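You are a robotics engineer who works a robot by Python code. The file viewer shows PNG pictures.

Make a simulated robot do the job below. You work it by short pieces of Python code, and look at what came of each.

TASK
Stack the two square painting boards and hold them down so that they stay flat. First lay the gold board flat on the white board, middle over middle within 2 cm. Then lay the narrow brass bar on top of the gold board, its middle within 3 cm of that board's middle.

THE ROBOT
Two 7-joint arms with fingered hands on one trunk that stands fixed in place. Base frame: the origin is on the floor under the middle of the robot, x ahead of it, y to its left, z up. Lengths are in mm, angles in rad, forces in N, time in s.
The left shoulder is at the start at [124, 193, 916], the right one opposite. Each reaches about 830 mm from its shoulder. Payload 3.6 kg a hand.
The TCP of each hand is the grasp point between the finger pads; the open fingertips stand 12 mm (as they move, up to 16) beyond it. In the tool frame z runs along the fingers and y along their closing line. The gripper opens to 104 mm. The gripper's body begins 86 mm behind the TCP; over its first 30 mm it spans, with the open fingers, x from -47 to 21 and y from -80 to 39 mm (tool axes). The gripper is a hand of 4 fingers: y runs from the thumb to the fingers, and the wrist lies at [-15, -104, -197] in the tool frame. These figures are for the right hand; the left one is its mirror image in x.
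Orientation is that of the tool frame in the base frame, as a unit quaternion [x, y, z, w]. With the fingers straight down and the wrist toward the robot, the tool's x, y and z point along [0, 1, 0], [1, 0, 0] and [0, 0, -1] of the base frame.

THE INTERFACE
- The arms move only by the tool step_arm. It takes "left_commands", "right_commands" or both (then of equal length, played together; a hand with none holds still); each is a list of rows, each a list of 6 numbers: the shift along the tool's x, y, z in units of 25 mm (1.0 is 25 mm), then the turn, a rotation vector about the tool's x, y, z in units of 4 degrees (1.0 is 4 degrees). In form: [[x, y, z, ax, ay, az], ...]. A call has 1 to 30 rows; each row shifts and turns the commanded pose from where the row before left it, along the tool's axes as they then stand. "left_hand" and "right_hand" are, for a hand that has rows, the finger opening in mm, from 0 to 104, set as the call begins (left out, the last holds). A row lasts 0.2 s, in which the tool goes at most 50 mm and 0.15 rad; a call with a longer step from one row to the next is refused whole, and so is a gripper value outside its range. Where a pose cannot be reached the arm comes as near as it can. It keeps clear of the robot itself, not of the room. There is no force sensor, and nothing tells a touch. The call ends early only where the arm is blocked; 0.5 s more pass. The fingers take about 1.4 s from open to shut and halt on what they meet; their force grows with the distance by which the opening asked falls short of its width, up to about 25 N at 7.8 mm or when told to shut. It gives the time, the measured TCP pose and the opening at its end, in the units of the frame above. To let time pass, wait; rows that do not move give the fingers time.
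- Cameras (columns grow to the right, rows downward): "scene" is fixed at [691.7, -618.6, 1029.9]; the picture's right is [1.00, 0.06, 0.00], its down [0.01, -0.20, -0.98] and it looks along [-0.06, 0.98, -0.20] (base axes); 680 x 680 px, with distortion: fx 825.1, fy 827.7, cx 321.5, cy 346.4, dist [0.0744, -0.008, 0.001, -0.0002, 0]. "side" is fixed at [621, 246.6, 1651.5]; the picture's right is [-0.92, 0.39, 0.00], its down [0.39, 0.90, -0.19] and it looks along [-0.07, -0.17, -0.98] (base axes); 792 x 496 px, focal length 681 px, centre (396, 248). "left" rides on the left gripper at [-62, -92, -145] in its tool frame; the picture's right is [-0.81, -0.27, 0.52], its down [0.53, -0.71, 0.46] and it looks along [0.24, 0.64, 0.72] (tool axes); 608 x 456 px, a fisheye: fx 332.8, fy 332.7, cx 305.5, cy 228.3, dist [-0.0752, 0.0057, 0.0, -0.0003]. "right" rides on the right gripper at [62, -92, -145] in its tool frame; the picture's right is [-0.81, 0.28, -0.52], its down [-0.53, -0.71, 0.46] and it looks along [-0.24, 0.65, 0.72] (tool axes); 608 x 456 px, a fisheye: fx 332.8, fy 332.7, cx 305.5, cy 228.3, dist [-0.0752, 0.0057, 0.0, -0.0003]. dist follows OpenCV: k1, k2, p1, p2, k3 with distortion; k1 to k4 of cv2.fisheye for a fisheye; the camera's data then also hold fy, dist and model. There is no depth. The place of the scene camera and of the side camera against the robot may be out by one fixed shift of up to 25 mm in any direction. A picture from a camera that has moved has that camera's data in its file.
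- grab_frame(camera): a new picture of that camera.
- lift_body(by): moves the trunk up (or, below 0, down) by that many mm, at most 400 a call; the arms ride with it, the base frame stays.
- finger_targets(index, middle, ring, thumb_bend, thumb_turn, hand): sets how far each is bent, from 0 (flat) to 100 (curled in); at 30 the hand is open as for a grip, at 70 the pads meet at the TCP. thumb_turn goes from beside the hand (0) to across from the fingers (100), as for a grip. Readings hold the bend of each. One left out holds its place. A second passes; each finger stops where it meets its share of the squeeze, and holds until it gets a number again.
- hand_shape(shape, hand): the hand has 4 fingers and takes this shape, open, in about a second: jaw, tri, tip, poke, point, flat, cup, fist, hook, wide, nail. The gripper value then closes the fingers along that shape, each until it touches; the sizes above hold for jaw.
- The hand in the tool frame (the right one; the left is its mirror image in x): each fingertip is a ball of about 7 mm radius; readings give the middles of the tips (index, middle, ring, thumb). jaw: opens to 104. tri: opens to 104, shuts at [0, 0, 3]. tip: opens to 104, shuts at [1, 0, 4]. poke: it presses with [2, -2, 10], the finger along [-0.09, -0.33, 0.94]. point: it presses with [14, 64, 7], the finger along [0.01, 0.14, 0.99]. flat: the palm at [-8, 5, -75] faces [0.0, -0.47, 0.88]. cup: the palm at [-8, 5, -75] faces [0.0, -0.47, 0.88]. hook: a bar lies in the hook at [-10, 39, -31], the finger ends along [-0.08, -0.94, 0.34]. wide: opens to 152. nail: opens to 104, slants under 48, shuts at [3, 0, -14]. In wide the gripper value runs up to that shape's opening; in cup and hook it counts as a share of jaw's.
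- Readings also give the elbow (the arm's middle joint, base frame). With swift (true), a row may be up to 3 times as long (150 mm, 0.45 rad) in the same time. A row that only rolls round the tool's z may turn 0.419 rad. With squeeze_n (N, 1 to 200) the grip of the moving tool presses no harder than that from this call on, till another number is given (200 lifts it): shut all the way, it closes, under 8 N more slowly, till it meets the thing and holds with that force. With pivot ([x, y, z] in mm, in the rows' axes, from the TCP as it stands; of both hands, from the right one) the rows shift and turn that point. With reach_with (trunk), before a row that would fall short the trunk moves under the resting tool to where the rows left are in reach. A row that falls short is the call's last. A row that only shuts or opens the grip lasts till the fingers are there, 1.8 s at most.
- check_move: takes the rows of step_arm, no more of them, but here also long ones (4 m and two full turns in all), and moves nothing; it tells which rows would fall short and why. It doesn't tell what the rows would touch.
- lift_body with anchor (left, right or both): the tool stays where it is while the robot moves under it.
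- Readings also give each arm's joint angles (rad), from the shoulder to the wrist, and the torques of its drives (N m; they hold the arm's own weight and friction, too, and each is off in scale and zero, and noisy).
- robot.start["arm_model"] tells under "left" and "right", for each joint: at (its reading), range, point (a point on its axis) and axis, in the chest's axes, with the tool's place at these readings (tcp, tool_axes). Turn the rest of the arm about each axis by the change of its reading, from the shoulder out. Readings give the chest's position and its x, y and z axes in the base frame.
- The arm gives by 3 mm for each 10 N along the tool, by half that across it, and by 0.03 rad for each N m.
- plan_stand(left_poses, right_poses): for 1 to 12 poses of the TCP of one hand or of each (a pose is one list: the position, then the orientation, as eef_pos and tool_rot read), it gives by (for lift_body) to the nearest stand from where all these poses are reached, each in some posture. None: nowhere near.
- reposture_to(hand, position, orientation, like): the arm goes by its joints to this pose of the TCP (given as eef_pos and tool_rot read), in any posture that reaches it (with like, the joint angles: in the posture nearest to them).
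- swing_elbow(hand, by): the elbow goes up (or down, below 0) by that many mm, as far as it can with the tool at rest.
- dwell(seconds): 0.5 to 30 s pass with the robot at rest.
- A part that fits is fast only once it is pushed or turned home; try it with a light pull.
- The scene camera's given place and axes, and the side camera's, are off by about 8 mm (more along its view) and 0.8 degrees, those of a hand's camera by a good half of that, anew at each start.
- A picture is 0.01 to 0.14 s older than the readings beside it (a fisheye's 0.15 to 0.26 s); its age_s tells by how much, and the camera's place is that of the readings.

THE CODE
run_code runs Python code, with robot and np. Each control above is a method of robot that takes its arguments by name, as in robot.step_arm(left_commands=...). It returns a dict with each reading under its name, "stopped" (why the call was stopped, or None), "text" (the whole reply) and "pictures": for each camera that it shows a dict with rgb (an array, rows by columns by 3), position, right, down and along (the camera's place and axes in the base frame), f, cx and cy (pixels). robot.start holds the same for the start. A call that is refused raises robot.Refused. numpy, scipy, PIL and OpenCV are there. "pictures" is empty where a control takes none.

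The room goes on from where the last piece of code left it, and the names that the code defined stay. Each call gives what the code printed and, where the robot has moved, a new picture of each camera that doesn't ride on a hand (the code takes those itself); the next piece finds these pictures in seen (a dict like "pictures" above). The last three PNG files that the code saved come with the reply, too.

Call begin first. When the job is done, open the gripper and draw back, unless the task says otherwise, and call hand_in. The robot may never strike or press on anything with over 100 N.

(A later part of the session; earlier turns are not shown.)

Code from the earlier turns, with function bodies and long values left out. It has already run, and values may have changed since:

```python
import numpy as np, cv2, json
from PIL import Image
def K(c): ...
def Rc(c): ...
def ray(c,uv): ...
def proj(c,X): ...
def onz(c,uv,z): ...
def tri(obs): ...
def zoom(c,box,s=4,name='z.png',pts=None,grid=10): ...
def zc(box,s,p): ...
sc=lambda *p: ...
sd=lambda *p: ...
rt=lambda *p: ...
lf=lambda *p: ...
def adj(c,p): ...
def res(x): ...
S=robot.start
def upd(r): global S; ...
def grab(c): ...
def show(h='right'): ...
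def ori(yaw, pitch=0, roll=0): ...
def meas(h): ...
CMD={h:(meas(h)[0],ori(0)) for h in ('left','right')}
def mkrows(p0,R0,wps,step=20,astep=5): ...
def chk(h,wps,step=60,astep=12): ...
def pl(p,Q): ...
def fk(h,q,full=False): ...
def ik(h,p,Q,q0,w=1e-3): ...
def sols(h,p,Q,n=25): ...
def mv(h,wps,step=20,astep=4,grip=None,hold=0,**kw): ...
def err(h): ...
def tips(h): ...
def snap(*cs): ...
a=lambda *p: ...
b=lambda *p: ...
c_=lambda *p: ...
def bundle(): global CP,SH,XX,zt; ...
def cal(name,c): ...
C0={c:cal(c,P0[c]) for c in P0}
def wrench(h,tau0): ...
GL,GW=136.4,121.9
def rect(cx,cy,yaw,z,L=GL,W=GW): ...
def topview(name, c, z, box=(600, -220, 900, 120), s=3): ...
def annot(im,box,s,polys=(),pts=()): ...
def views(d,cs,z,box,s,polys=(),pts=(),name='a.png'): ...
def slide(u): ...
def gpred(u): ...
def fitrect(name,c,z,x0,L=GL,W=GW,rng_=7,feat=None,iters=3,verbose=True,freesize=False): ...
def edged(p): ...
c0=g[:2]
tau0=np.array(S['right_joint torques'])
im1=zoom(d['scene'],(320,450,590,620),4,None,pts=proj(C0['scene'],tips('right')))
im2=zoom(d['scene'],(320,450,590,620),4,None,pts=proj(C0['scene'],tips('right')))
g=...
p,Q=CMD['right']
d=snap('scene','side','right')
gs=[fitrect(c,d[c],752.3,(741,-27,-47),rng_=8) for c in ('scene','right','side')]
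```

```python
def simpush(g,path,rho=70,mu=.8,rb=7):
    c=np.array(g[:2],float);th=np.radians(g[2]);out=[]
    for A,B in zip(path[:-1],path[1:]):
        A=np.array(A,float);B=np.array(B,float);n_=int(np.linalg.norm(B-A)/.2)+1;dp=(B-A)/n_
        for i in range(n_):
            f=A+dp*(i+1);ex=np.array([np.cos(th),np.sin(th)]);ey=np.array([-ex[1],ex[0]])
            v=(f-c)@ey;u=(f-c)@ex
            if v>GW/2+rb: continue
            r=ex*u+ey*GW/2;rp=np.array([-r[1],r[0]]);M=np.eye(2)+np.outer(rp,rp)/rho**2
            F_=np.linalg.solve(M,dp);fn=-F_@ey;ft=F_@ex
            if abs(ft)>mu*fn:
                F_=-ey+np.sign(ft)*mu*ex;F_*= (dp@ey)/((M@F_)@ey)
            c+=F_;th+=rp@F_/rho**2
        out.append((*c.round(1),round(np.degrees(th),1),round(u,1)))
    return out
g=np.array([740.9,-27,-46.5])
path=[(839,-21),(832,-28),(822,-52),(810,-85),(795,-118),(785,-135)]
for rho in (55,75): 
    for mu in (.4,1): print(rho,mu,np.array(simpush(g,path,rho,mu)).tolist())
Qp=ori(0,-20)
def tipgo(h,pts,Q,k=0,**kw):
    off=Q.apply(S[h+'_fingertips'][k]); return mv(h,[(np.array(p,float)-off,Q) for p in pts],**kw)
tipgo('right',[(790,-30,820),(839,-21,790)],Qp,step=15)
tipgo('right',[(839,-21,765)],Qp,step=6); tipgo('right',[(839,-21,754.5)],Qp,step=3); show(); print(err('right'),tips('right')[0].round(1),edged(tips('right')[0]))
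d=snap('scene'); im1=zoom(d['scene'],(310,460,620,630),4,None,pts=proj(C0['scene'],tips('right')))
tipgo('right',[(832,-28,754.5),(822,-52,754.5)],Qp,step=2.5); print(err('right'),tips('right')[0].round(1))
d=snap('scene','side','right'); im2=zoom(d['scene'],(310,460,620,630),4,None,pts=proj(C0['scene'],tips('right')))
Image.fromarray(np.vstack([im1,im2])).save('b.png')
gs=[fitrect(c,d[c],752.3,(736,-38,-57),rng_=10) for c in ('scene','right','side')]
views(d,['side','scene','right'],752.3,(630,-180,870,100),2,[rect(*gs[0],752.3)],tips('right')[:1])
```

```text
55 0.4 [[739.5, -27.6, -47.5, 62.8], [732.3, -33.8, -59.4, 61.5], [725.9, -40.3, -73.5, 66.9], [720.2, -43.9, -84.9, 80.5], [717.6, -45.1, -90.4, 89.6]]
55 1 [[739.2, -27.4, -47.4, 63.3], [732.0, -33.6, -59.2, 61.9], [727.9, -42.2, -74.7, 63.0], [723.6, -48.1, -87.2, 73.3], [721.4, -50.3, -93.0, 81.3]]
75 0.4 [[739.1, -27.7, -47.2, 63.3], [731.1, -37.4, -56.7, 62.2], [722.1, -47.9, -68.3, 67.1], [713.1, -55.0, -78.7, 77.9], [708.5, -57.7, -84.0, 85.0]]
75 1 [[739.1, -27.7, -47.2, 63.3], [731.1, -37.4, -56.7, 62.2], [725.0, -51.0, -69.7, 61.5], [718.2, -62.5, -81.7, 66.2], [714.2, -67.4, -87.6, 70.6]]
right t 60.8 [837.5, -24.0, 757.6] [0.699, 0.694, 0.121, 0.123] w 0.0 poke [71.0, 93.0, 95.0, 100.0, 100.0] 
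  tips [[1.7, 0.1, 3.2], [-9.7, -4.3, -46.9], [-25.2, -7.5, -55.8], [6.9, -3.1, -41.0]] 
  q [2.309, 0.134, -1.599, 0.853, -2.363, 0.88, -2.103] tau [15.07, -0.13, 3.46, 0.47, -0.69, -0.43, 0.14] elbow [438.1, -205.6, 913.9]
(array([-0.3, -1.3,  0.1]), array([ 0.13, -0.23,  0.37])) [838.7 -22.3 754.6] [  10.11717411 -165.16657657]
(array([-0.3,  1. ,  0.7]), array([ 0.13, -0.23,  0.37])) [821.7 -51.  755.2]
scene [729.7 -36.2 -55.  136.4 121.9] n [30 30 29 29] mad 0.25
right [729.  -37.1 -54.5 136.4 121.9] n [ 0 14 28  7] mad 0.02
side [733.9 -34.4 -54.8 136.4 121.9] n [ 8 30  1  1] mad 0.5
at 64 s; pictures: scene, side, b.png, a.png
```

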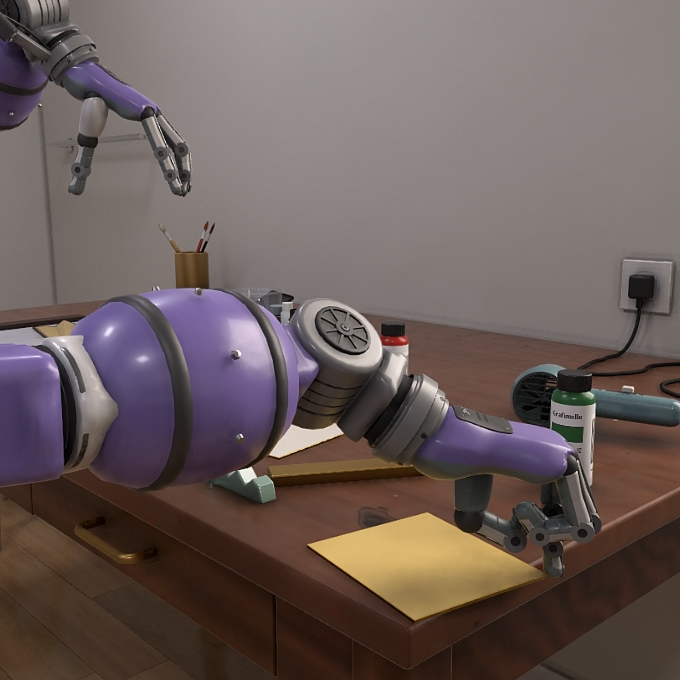

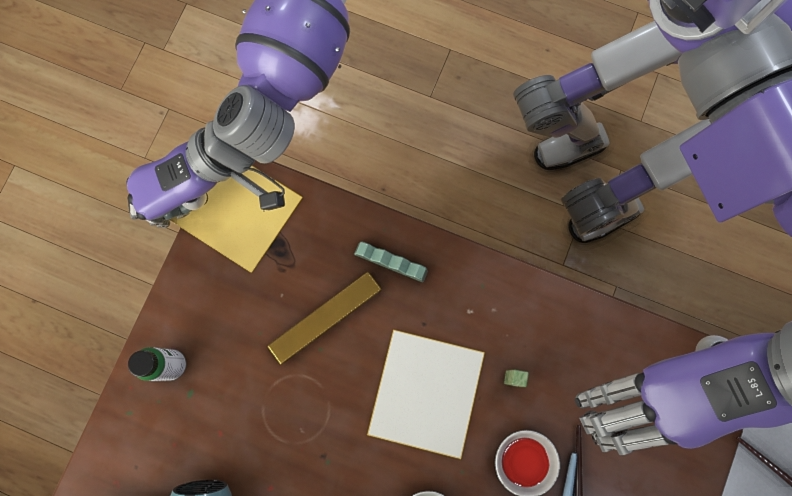

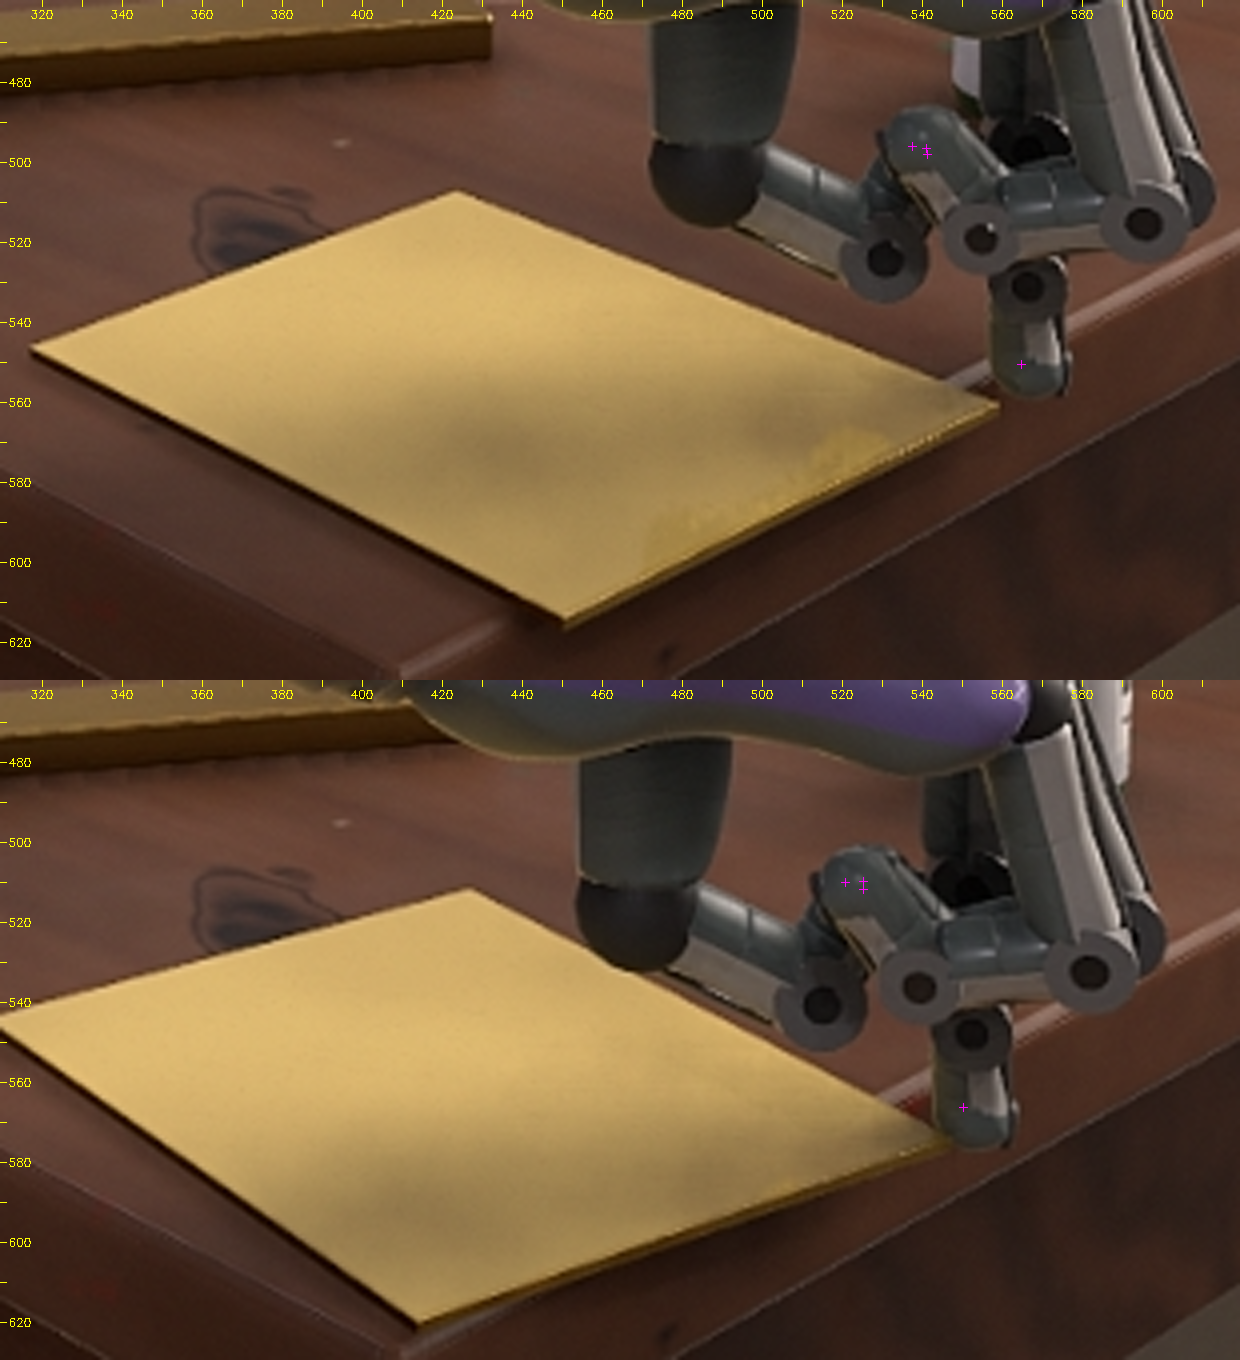

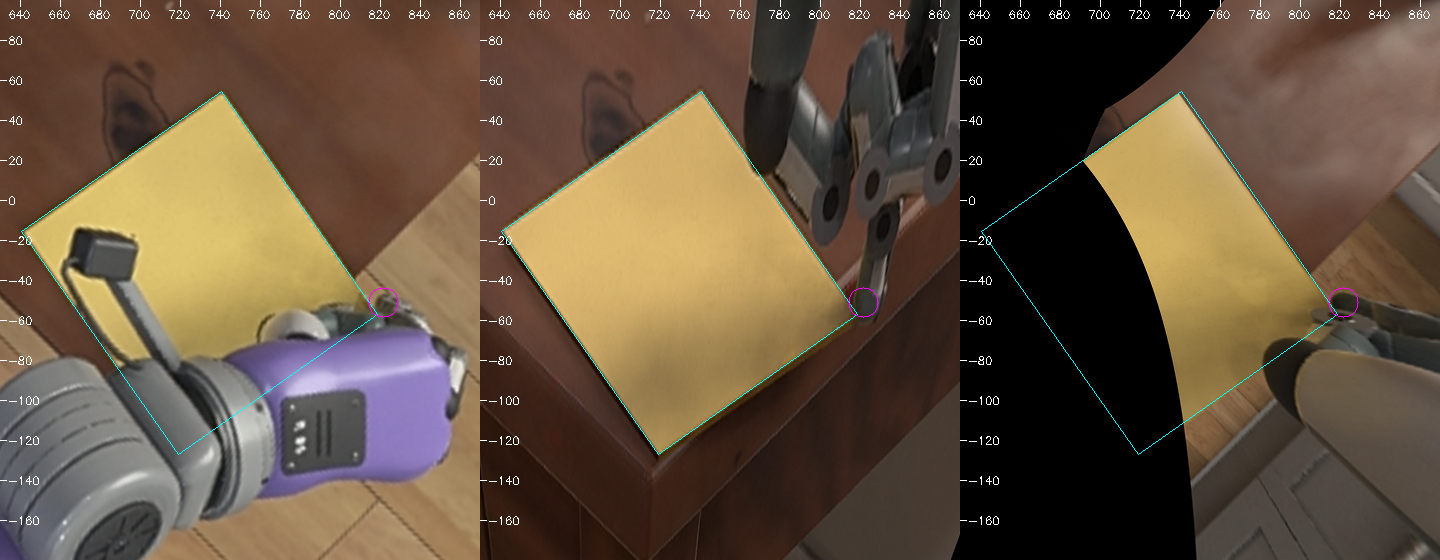

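```python
g=np.array([729.5,-36.5,-55])
path=[(822,-52),(812,-63),(802,-77),(794,-92)]
for rho in (75,90): 
    for mu in (.3,1): print(rho,mu,np.array(simpush(g,path,rho,mu,6)).tolist())
tipgo('right',[(*p,754) for p in path[1:]],Qp,step=2.5); print(err('right'),tips('right')[0].round(1))
d=snap('scene','side','right')
gs=[fitrect(c,d[c],752.3,(706,-52,-69),rng_=12) for c in ('scene','right','side')]
views(d,['side','scene','right'],752.3,(600,-180,840,100),2,[rect(*gs[0],752.3)],tips('right')[:1])
```

```text
75 0.3 [[721.4, -40.0, -59.9, 65.3], [714.7, -44.9, -66.2, 64.7], [709.4, -49.0, -71.7, 67.4]]
75 1 [[721.4, -40.0, -59.9, 65.3], [714.7, -44.9, -66.2, 64.7], [711.1, -51.0, -72.6, 64.1]]
90 0.3 [[721.1, -41.2, -59.2, 65.4], [713.7, -47.5, -64.4, 64.9], [707.4, -52.7, -69.1, 67.7]]
90 1 [[721.1, -41.2, -59.2, 65.4], [713.7, -47.5, -64.4, 64.9], [709.1, -54.8, -69.8, 64.4]]
(array([-0.5, -1.5,  1.1]), array([ 0.13, -0.23,  0.37])) [793.5 -93.5 755.1]
scene [708.2 -47.6 -70.1 136.4 121.9] n [30 28  6 30] mad 0.18
right [706.1 -48.8 -70.1 136.4 121.9] n [ 0  8 29  0] mad 0.13
side [708.5 -48.4 -70.2 136.4 121.9] n [16 30 27  8] mad 0.18
at 68 s; pictures: scene, side, a.png
```

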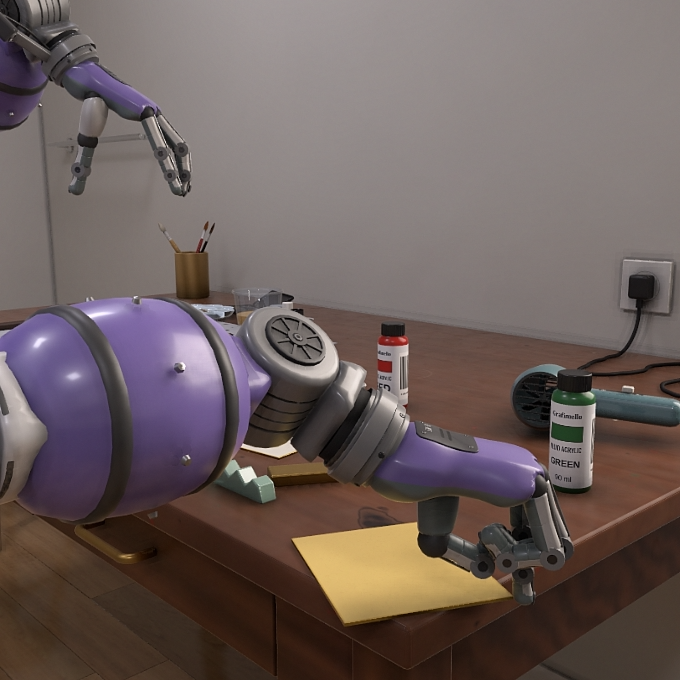

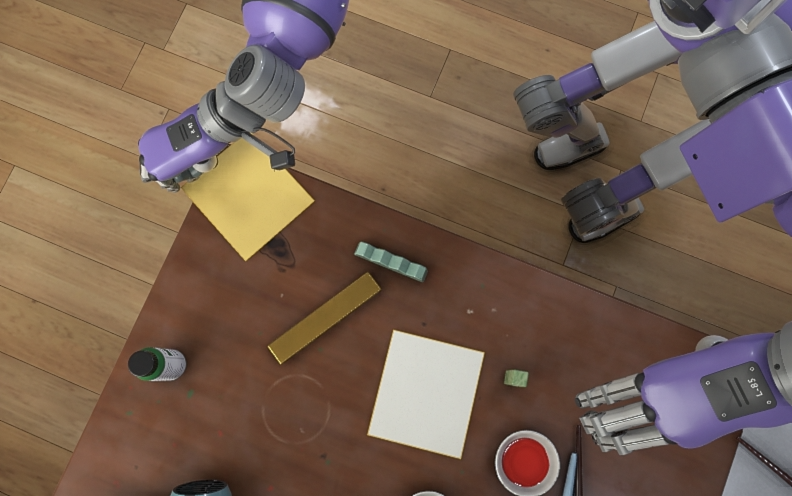

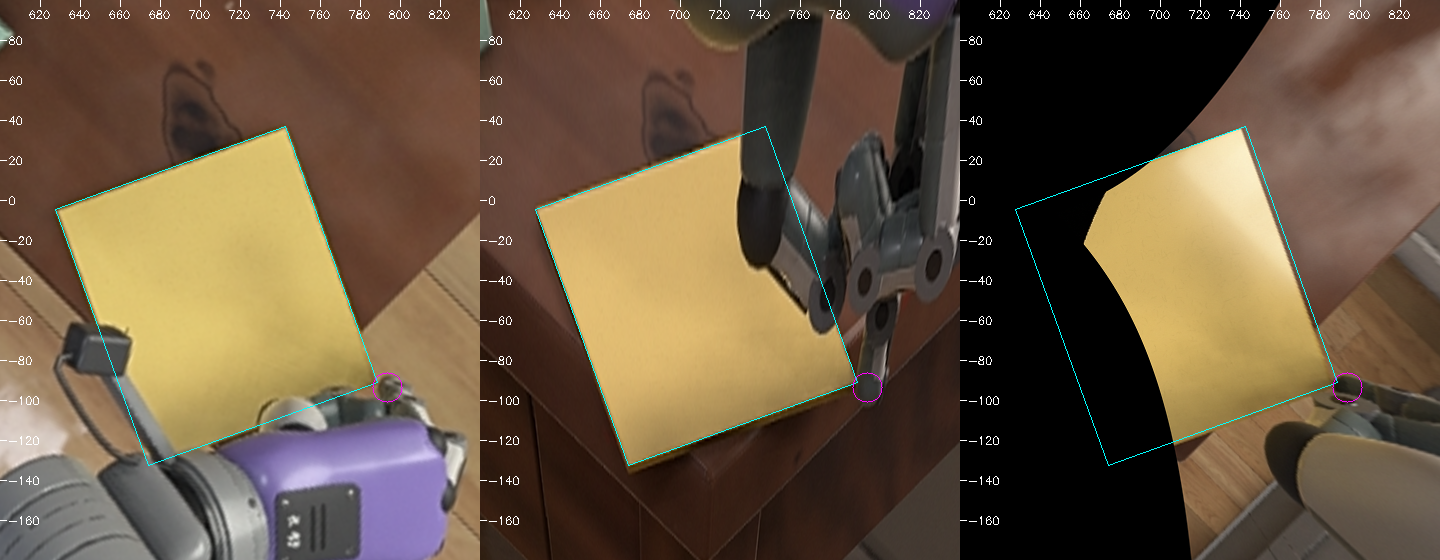

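```python
def simpush2(g,path,rho=80,mu=.5,rb=5):
    c=np.array(g[:2],float);th=np.radians(g[2]);out=[]
    for A,B in zip(path[:-1],path[1:]):
        A=np.array(A,float);B=np.array(B,float);n_=int(np.linalg.norm(B-A)/.2)+1;dp=(B-A)/n_
        for i in range(n_):
            f=A+dp*(i+1);ex=np.array([np.cos(th),np.sin(th)]);ey=np.array([-ex[1],ex[0]])
            l=np.array([(f-c)@ex,(f-c)@ey]);k=np.clip(l,[-GL/2,-GW/2],[GL/2,GW/2]);dd=np.linalg.norm(l-k)
            if dd>rb or dd<1e-6: continue
            n=((l-k)[0]*ex+(l-k)[1]*ey)/dd;t=np.array([-n[1],n[0]])
            if dp@n>=0: continue
            r=ex*k[0]+ey*k[1];rp=np.array([-r[1],r[0]]);M=np.eye(2)+np.outer(rp,rp)/rho**2
            F_=np.linalg.solve(M,dp);fn=-F_@n;ft=F_@t
            if abs(ft)>mu*fn:
                F_=-n+np.sign(ft)*mu*t;F_*= (dp@n)/((M@F_)@n)
            c+=F_;th+=rp@F_/rho**2
        out.append((*c.round(1),round(np.degrees(th),1),*l.round(1)))
    return np.array(out).tolist()
g=np.array([708.3,-48,-70.1])
path=[(733,46),(735.5,39),(747,22),(757,4)]
for rho in (70,85): 
    for mu in (.3,1): print(rho,mu,simpush2(g,path,rho,mu))
tipgo('right',[(802,-97,755),(802,-97,790)],Qp,step=8)
Qp=ori(10,-20)
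tipgo('right',[(733,46,790)],Qp,step=15); tipgo('right',[(733,46,764)],Qp,step=6); tau0=np.array(S['right_joint torques'])
for z in (760,758,757,756):
    tipgo('right',[(733,46,z)],Qp,step=2); print(z,err('right'),wrench('right',tau0).round(1),tips('right')[0].round(1))
d=snap('scene','side','right')
zoom(d['scene'],(280,440,560,640),4,'b.png',pts=proj(C0['scene'],tips('right')))
```

```text
70 0.3 [[708.3, -48.6, -70.3, -73.1, 55.1], [710.2, -61.6, -77.2, -73.1, 54.5], [710.9, -74.4, -84.1, -73.1, 53.9]]
70 1 [[708.3, -48.6, -70.3, -73.1, 55.2], [710.1, -61.6, -77.1, -73.1, 54.6], [710.9, -74.5, -84.1, -73.1, 54.0]]
85 0.3 [[708.3, -48.6, -70.3, -73.1, 55.2], [711.7, -62.4, -76.0, -73.1, 54.7], [713.9, -76.3, -81.8, -73.1, 54.2]]
85 1 [[708.3, -48.7, -70.3, -73.1, 55.2], [711.7, -62.4, -76.0, -73.1, 54.7], [713.9, -76.3, -81.8, -73.1, 54.2]]
760 (array([ 1.3, -0.6,  1.5]), array([ 0.26, -0.47,  0.29])) [-0.3 -0.1 -0.3] [734.3  45.4 761.5]
758 (array([ 0.9, -1.5,  0.2]), array([ 0.26, -0.47,  0.29])) [ 1.3  0.4 -1.2] [733.9  44.5 758.2]
757 (array([-0.4, -0.7,  1.1]), array([ 0.26, -0.47,  0.29])) [ 0.2 -0.  -0.1] [732.6  45.3 758.1]
756 (array([ 0.9, -1.5,  1.1]), array([ 0.26, -0.47,  0.29])) [ 0.1 -0.2 -0.4] [733.9  44.5 757.1]
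at 76 s; pictures: scene, side, b.png
```

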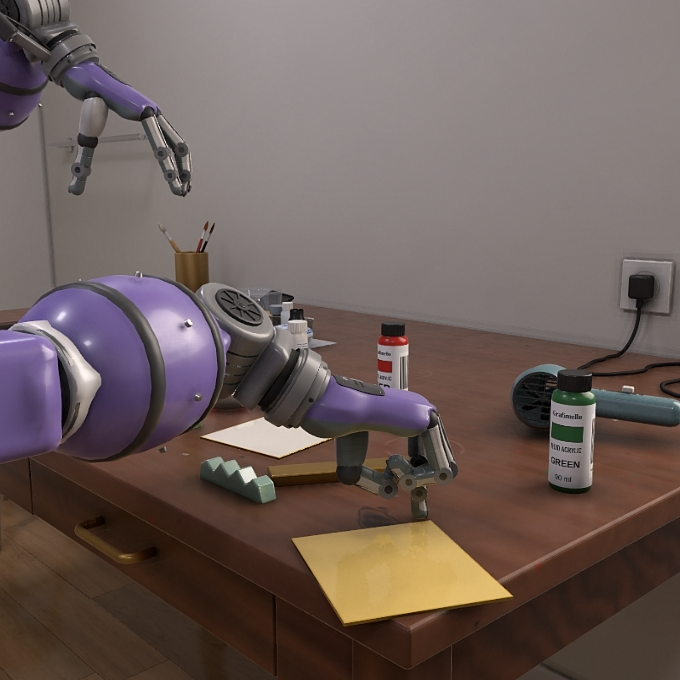

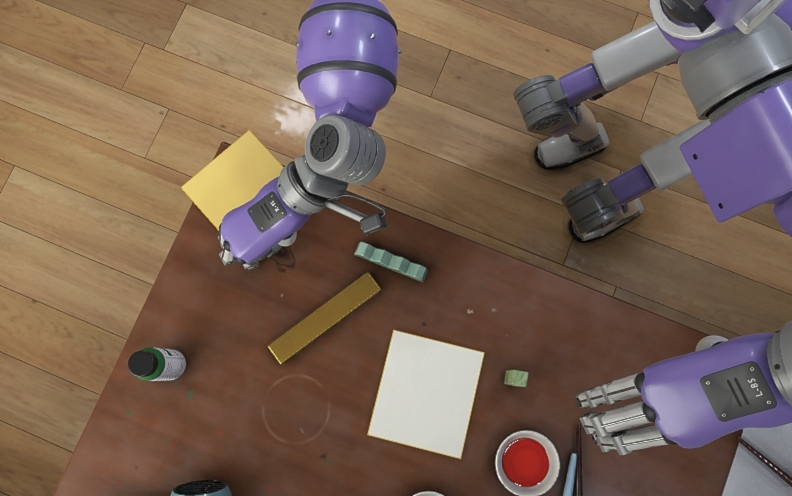

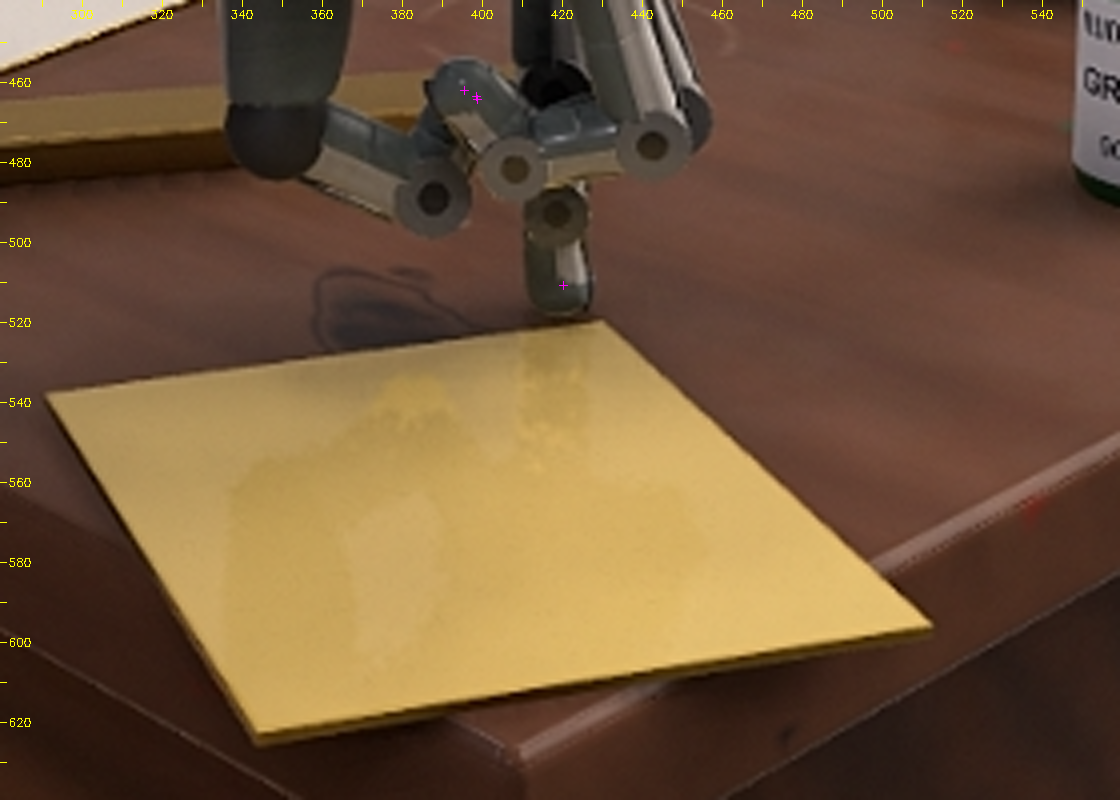

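```python
for z in (755,754):
    tipgo('right',[(733,46,z)],Qp,step=2); f=wrench('right',tau0); print(z,err('right'),f.round(1),tips('right')[0].round(1))
    if f[2]>1: break
zp=z
tipgo('right',[(735.5,39,zp),(747,22,zp)],Qp,step=2.5); print(err('right'),wrench('right',tau0).round(1),tips('right')[0].round(1))
d=snap('scene','side','right')
gs=[fitrect(c,d[c],752.3,(711,-61,-76),rng_=10) for c in ('scene','right','side')]
views(d,['side','scene','right'],752.3,(600,-180,840,100),2,[rect(*gs[0],752.3)],tips('right')[:1])
```

```text
755 (array([ 0.1, -0.3,  1.6]), array([ 0.26, -0.47,  0.29])) [ 1.4  0.3 -0.1] [733.1  45.7 756.6]
754 (array([-0. , -0.3,  2.6]), array([ 0.26, -0.47,  0.29])) [ 2.   0.4 -0.3] [733.   45.7 756.6]
(array([-0.2,  1.1,  2.1]), array([ 0.14, -0.04,  0.11])) [1.1 0.9 0.7] [747.7  23.1 756.8]
scene [710.5 -60.8 -78.4 136.4 121.9] n [30 30 30 30] mad 0.25
right [710.2 -60.8 -78.4 136.4 121.9] n [ 0 16 11 20] mad 0.25
side [710.8 -61.1 -78.1 136.4 121.9] n [ 8 10 16 30] mad 0.39
at 80 s; pictures: scene, side, a.png
```

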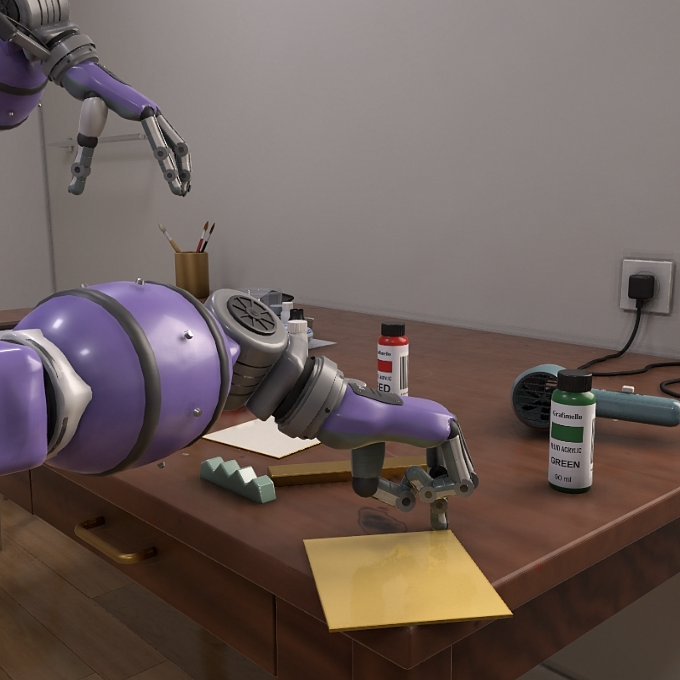

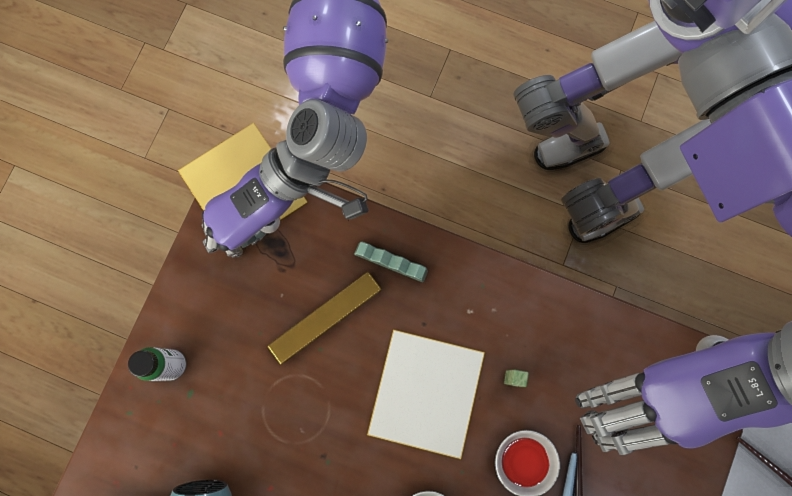

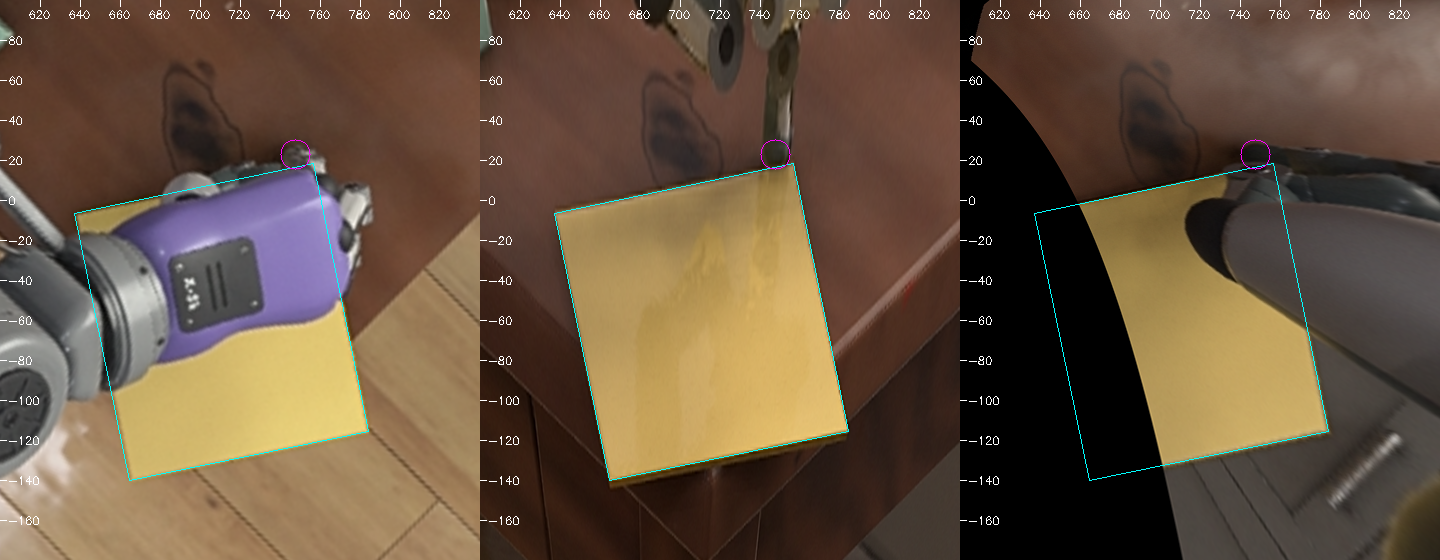

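```python
g=np.array([710.5,-61,-78.3])
path=[(747.7,23.1),(758,4),(765,-12)]
for rho in (60,70): print(rho,simpush2(g,path,rho,.6,6.2))
tipgo('right',[(757.5,3,zp),(764,-13,zp)],Qp,step=2.5); print(err('right'),wrench('right',tau0).round(1),tips('right')[0].round(1))
d=snap('scene','side','right')
gs=[fitrect(c,d[c],752.3,(711,-83,-91),rng_=10) for c in ('scene','right','side')]
print(edged(gs[0][:2]))
views(d,['side','scene','right'],752.3,(600,-180,840,100),2,[rect(*gs[0],752.3)],tips('right')[:1])
```

```text
60 [[710.0, -73.6, -86.4, -74.2, 52.8], [708.9, -83.3, -93.3, -74.2, 52.1]]
70 [[711.1, -74.3, -85.5, -74.2, 52.9], [710.8, -85.0, -91.6, -74.2, 52.3]]
(array([-0.5, -1.8,  2.3]), array([-0.03, -0.04,  0.02])) [0.1 1.5 2.5] [765.9 -14.2 755.6]
scene [709.1 -85.1 -93.  136.4 121.9] n [30 30 30 30] mad 0.25
right [709.3 -86.  -93.1 136.4 121.9] n [ 0 22 15 12] mad 0.22
side [709.4 -85.4 -93.3 136.4 121.9] n [11 19 12 30] mad 0.28
[-37.0617126  -29.14119498]
at 84 s; pictures: scene, side, a.png
```

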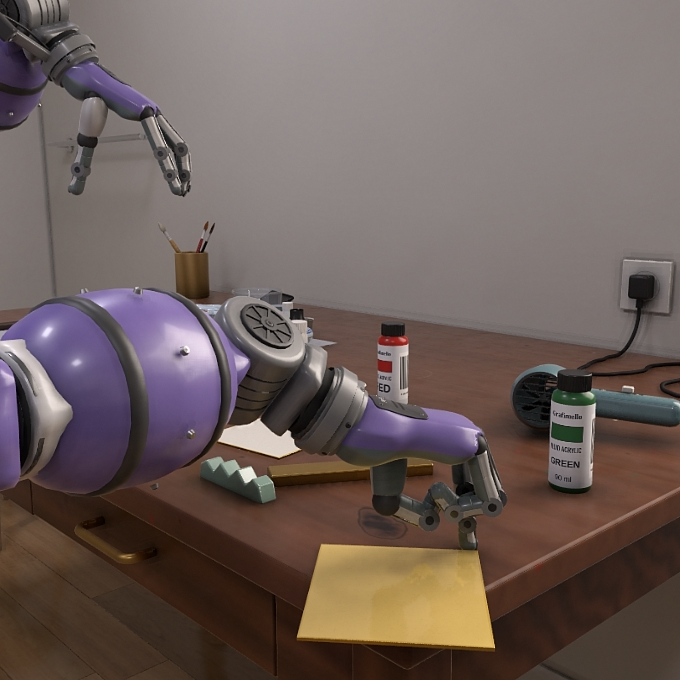

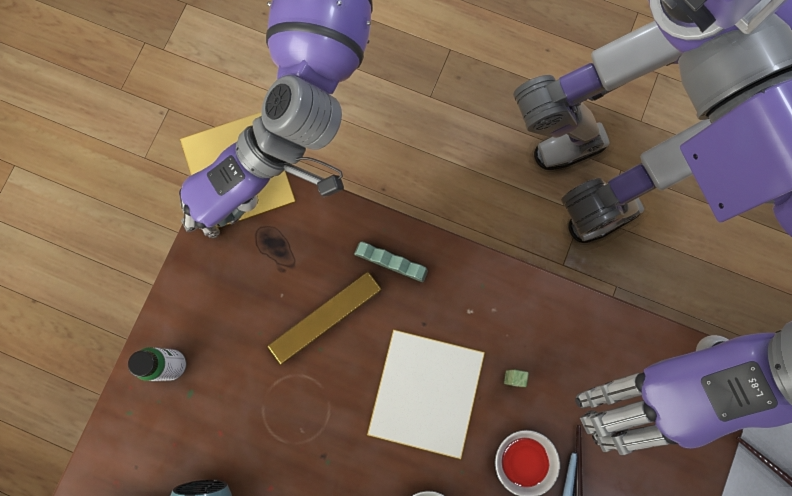

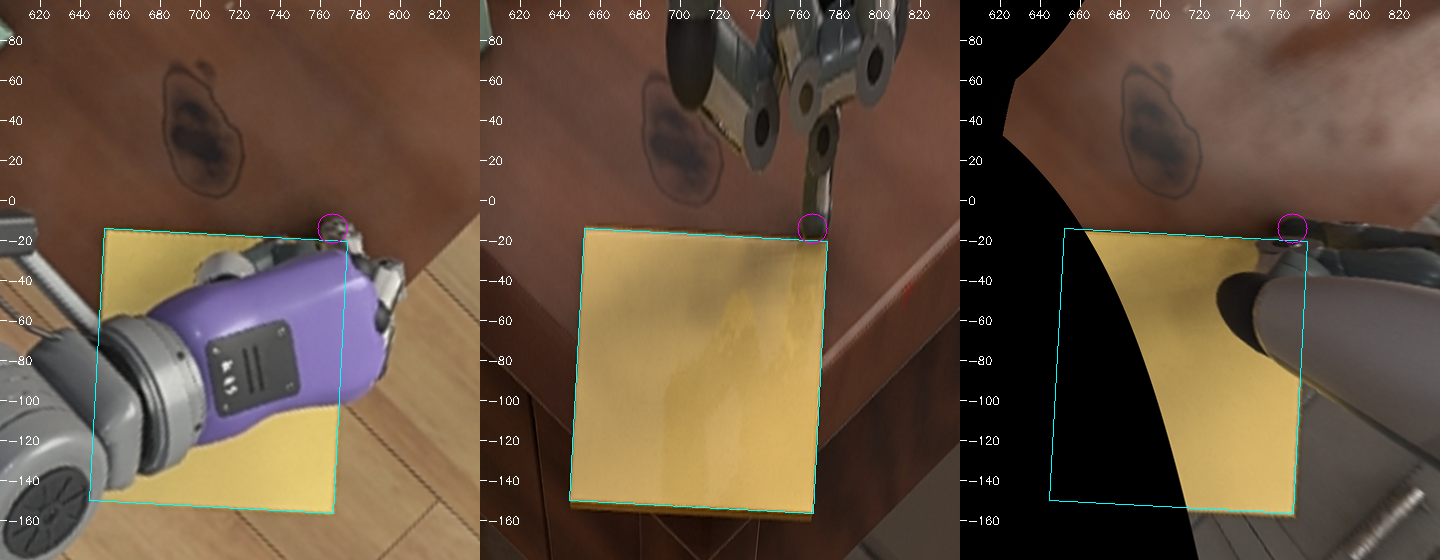

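```python
g=np.array([709.2,-85.3,-93.1])
path=[(638,-36),(645,-35),(659,-31)]
for rho in (55,65): print(rho,simpush2(g,path,rho,.4,6.5))
p,Q=CMD['right']
mv('right',[(p+[0,3,3],Q),(p+[0,5,35],Q)],step=6)
Qp=ori(0,-20)
tipgo('right',[(636,-36,790)],Qp,step=15); tipgo('right',[(636,-36,764)],Qp,step=6); tau0=np.array(S['right_joint torques'])
tipgo('right',[(636,-36,755)],Qp,step=2); print(err('right'),wrench('right',tau0).round(1),tips('right')[0].round(1))
tipgo('right',[(645,-35,755),(657,-31.5,755)],Qp,step=2); print(err('right'),wrench('right',tau0).round(1),tips('right')[0].round(1))
d=snap('scene','side','right')
gs=[fitrect(c,d[c],752.3,(717,-86,-99),rng_=10) for c in ('scene','side')]
print(edged(gs[0][:2]))
views(d,['side','scene','right'],752.3,(600,-180,840,100),2,[rect(*gs[0],752.3)],tips('right')[:1])
```

```text
55 [[709.7, -85.5, -93.4, -46.6, -67.4], [718.0, -87.5, -99.6, -45.9, -67.4]]
65 [[709.8, -85.4, -93.4, -46.6, -67.4], [718.8, -86.7, -98.8, -46.0, -67.4]]
(array([1.4, 0.3, 1. ]), array([ 0.13,  0.01, -0.08])) [ 0.7 -0.9  1.4] [637.4 -35.7 756. ]
(array([ 0.1, -0.3,  0.9]), array([ 0.13, -0.01,  0.08])) [-1.7 -1.5  2.9] [660.1 -32.6 755.9]
scene [717.7 -87.  -99.  136.4 121.9] n [30 30 30 30] mad 0.25
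side [717.7 -87.3 -99.  136.4 121.9] n [ 4 30 30 30] mad 0.28
[-29.69118    -33.86346554]
at 93 s; pictures: scene, side, a.png
```

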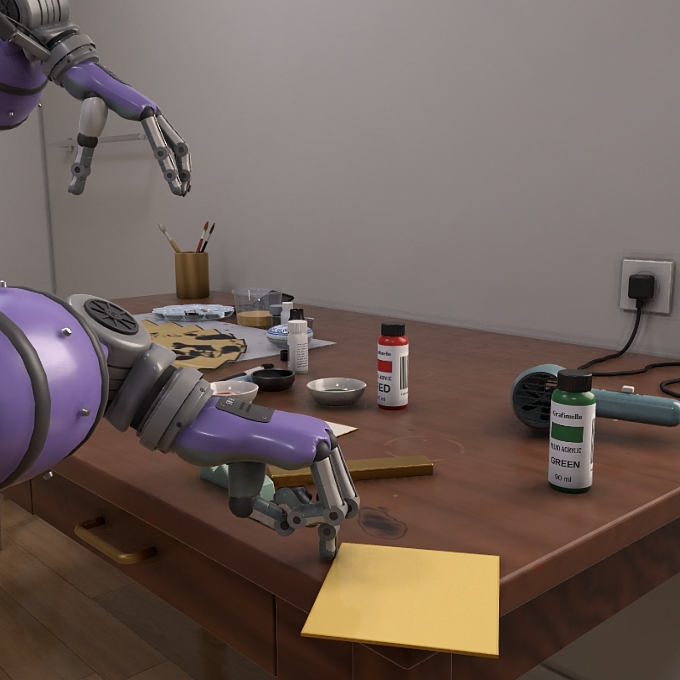

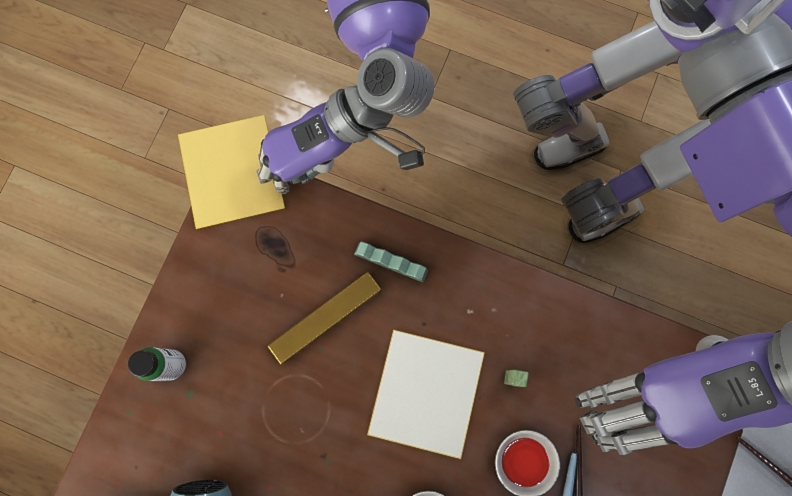

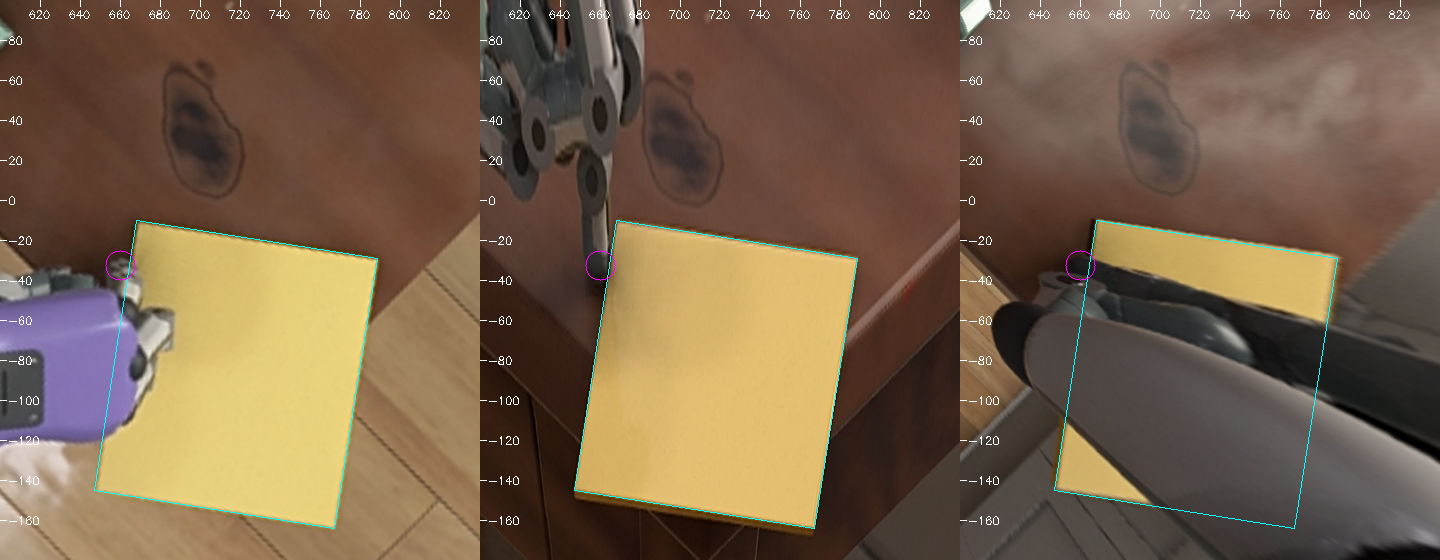

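```python
p,Q=CMD['right']
mv('right',[(p+[-6,-1,2],Q),(p+[-10,-1,50],Q)],step=6)
chk('right',[((560,-200,900),ori(-10,-10)),((430,-400,960),ori(-20,0))],step=30,astep=5)
mv('right',[((560,-200,900),ori(-10,-10)),((430,-400,960),ori(-20,0))],step=25); show()
upd(robot.hand_shape(shape='jaw',hand='right'))
d=snap('scene','side')
gs=[fitrect(c,d[c],752.3,(717.7,-87,-99),rng_=6) for c in ('scene','side')]; G=np.mean(gs,0)
q0=np.array(S['left_joint angles'])
pH,QH=np.array((500,220,1000.)),ori(-10)
q1,e=ik('left',pH,QH,np.array([2.4,.8,-1.4,1.7,1.4,-1.5,.6])); print(q1.round(2),e)
for u in np.linspace(0,1,6):
    P,Qq,pts,_=fk('left',q0+(q1-q0)*u,True); print(u.round(1),P.round(),pts[3].round(),pts[5].round())
print(robot.check_move(left_commands=mkrows(*CMD['left'],[(pH,QH)],30,5))['text'])
```

```text
16 rows: every row is in reach
right fingertips at the last pose, as now bent (base frame): [[430.0, -397.0, 958.0], [422.0, -407.0, 1008.0], [414.0, -421.0, 1016.0], [428.0, -393.0, 1002.0]]
right t 99.8 [429.7, -399.8, 962.7] [0.819, 0.573, -0.001, -0.001] w 0.0 poke [71.0, 93.0, 95.0, 100.0, 100.0] 
  tips [[2.9, 0.5, 3.1], [-9.7, -4.3, -46.9], [-25.2, -7.5, -55.8], [6.9, -3.1, -41.0]] 
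  q [2.798, 1.473, -1.148, 2.019, -1.639, 1.948, -2.358] tau [4.47, -6.3, 3.72, -2.01, -0.47, -0.37, 0.06] elbow [168.5, -501.4, 952.2]
scene [717.8 -87.  -99.1 136.4 121.9] n [30 30 30 30] mad 0.25
side [718.3 -87.4 -99.1 136.4 121.9] n [28 30 30 30] mad 0.37
[ 2.67  0.98 -0.99  1.89  1.59 -1.86  0.74] 1.9506292457268755e-06
0.0 [ 413.  340. 1029.] [ 119.  477. 1044.] [ 308.  355. 1226.]
0.2 [410. 380. 998.] [114. 498. 982.] [ 300.  419. 1189.]
0.4 [430. 376. 968.] [147. 504. 933.] [ 323.  440. 1154.]
0.6 [462. 336. 958.] [204. 495. 916.] [ 363.  414. 1143.]
0.8 [488. 277. 971.] [263. 472. 938.] [ 396.  346. 1163.]
1.0 [ 500.  220. 1000.] [302. 437. 996.] [ 400.  253. 1197.]
every row is in reach
left fingertips at the last pose, as now bent (base frame): [[557.0, 203.0, 997.0], [561.0, 220.0, 996.0], [565.0, 236.0, 1000.0], [443.0, 229.0, 998.0]]
at 101 s; pictures: scene, side
```

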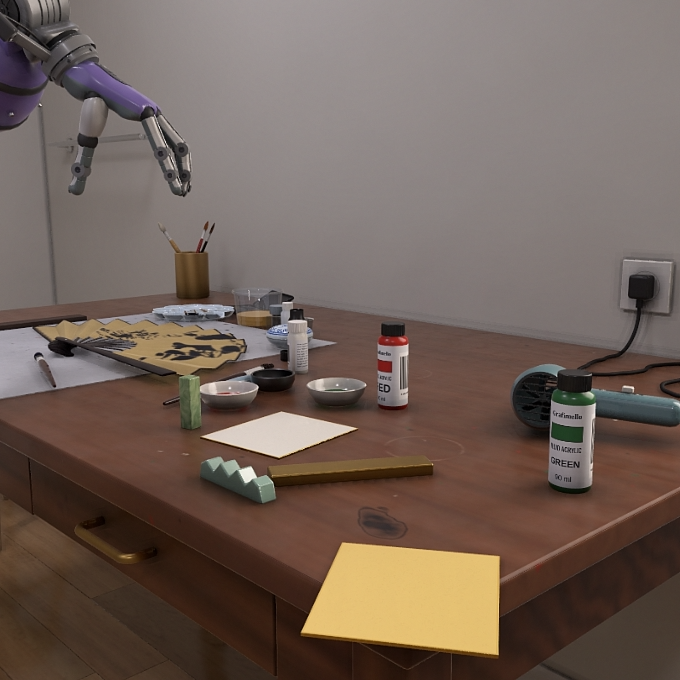

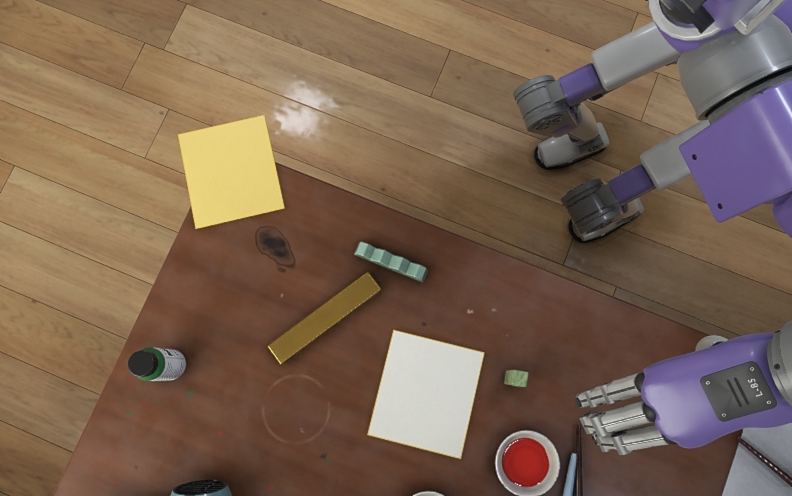

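```python
r=upd(robot.reposture_to(hand='left',position=[float(v) for v in pH],orientation=[float(v) for v in QH.as_quat()],like=[float(v) for v in q1]))
CMD['left']=(pH,QH); show('left'); print(err('left'))
upd(robot.hand_shape(shape='wide',hand='left'))
psi=G[2]+90; ux=np.array([-np.sin(np.radians(psi)),np.cos(np.radians(psi))]); off=9
cg=G[:2]-off*ux; print(G,cg)
W=np.array([588.6,286.2,53.5]); psiW=W[2]-90; uxW=np.array([-np.sin(np.radians(psiW)),np.cos(np.radians(psiW))]); cw=W[:2]-off*uxW
chk('left',[((640,60,900),ori(psi)),((*cg,800),ori(psi)),((*cg,748),ori(psi)),((*cg,830),ori(psi)),((*cw,830),ori(psiW)),((*cw,757),ori(psiW))],step=50,astep=8)
d=snap('left'); Image.fromarray(d['left']['rgb']).save('a.png')
```

```text
Traceback (most recent call last):
  File "code27", line 2, in <module>
    r=upd(robot.reposture_to(hand='left',position=[float(v) for v in pH],orientation=[float(v) for v in QH.as_quat()],like=[float(v) for v in q1]))
          ~~~~~~~~~~~~~~~~~~^^^^^^^^^^^^^^^^^^^^^^^^^^^^^^^^^^^^^^^^^^^^^^^^^^^^^^^^^^^^^^^^^^^^^^^^^^^^^^^^^^^^^^^^^^^^^^^^^^^^^^^^^^^^^^^^^^^^^^
Refused: it found no way there; nothing moved
at 101 s; pictures: scene, side
```

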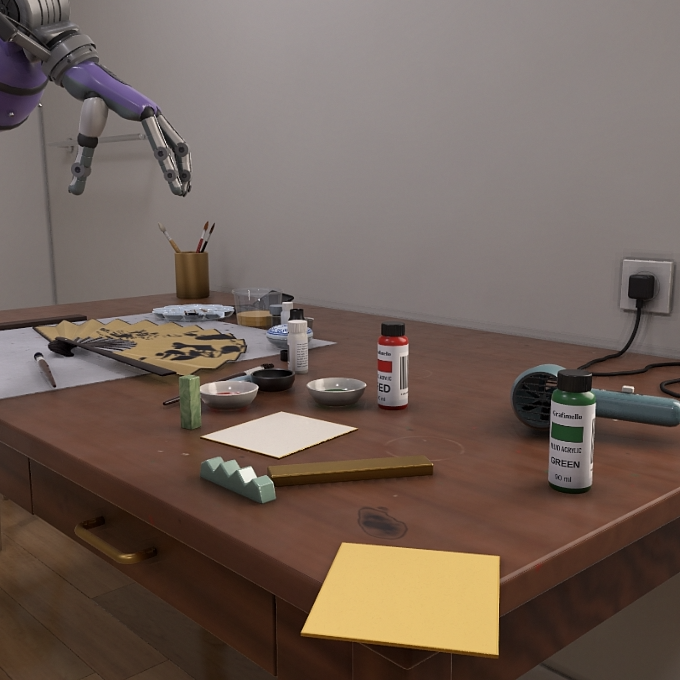

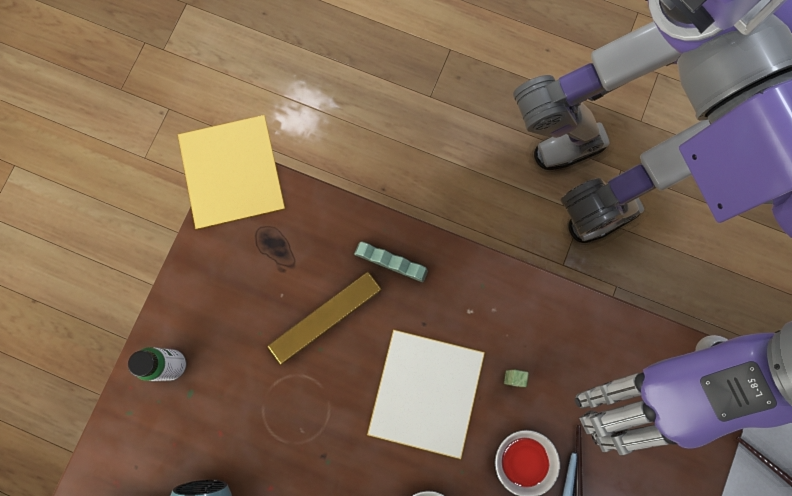

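```python
done=False
for pH,like in [((560,220,920.),[2.4,.8,-1.3,1.6,1.5,-1.5,.6]),((540,280,930.),[2.3,1.1,-1.0,1.7,1.6,-1.6,.5]),((600,100,920.),[2.5,.5,-1.3,1.4,1.3,-1.6,.8])]:
    pH=np.array(pH); QH=ori(-10)
    q1,e=ik('left',pH,QH,np.array(like)); print(pH,q1.round(2),round(e,4))
    T=[fk('left',q0+(q1-q0)*u,True) for u in np.linspace(0,1,11)]
    print(' min tcp z',min(t[0][2] for t in T).round(),'min elbow z',min(t[2][3][2] for t in T).round())
    if min(t[0][2] for t in T)<890 or min(t[2][3][2] for t in T)<880: continue
    try:
        r=upd(robot.reposture_to(hand='left',position=[float(v) for v in pH],orientation=[float(v) for v in QH.as_quat()],like=[float(v) for v in q1])); done=True; break
    except robot.Refused as ex: print('refused',ex)
if done:
    CMD['left']=(pH,QH); show('left'); print(err('left'))
```

```text
[560. 220. 920.] [ 2.55  1.02 -1.18  1.9   1.46 -1.6   0.69] 0.0
 min tcp z 911.0 min elbow z 911.0
left t 104.2 [559.7, 219.3, 919.3] [0.766, 0.643, -0.002, 0.0] w 103.4 jaw [30.0, 30.0, 30.0, 30.0, 97.0] 
  tips [[-6.0, 57.3, 3.1], [11.5, 58.9, 4.5], [28.0, 60.1, 0.0], [-0.3, -59.3, 2.0]] 
  q [2.468, 1.009, -1.091, 1.902, 1.431, -1.635, 0.689] tau [11.63, -1.53, 7.9, -1.43, -0.32, 0.56, -0.02] elbow [306.5, 444.8, 958.9]
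(array([-0.3, -0.7, -0.7]), array([ 0.15, -0.18, -0.02]))
at 104 s; pictures: scene, side
```

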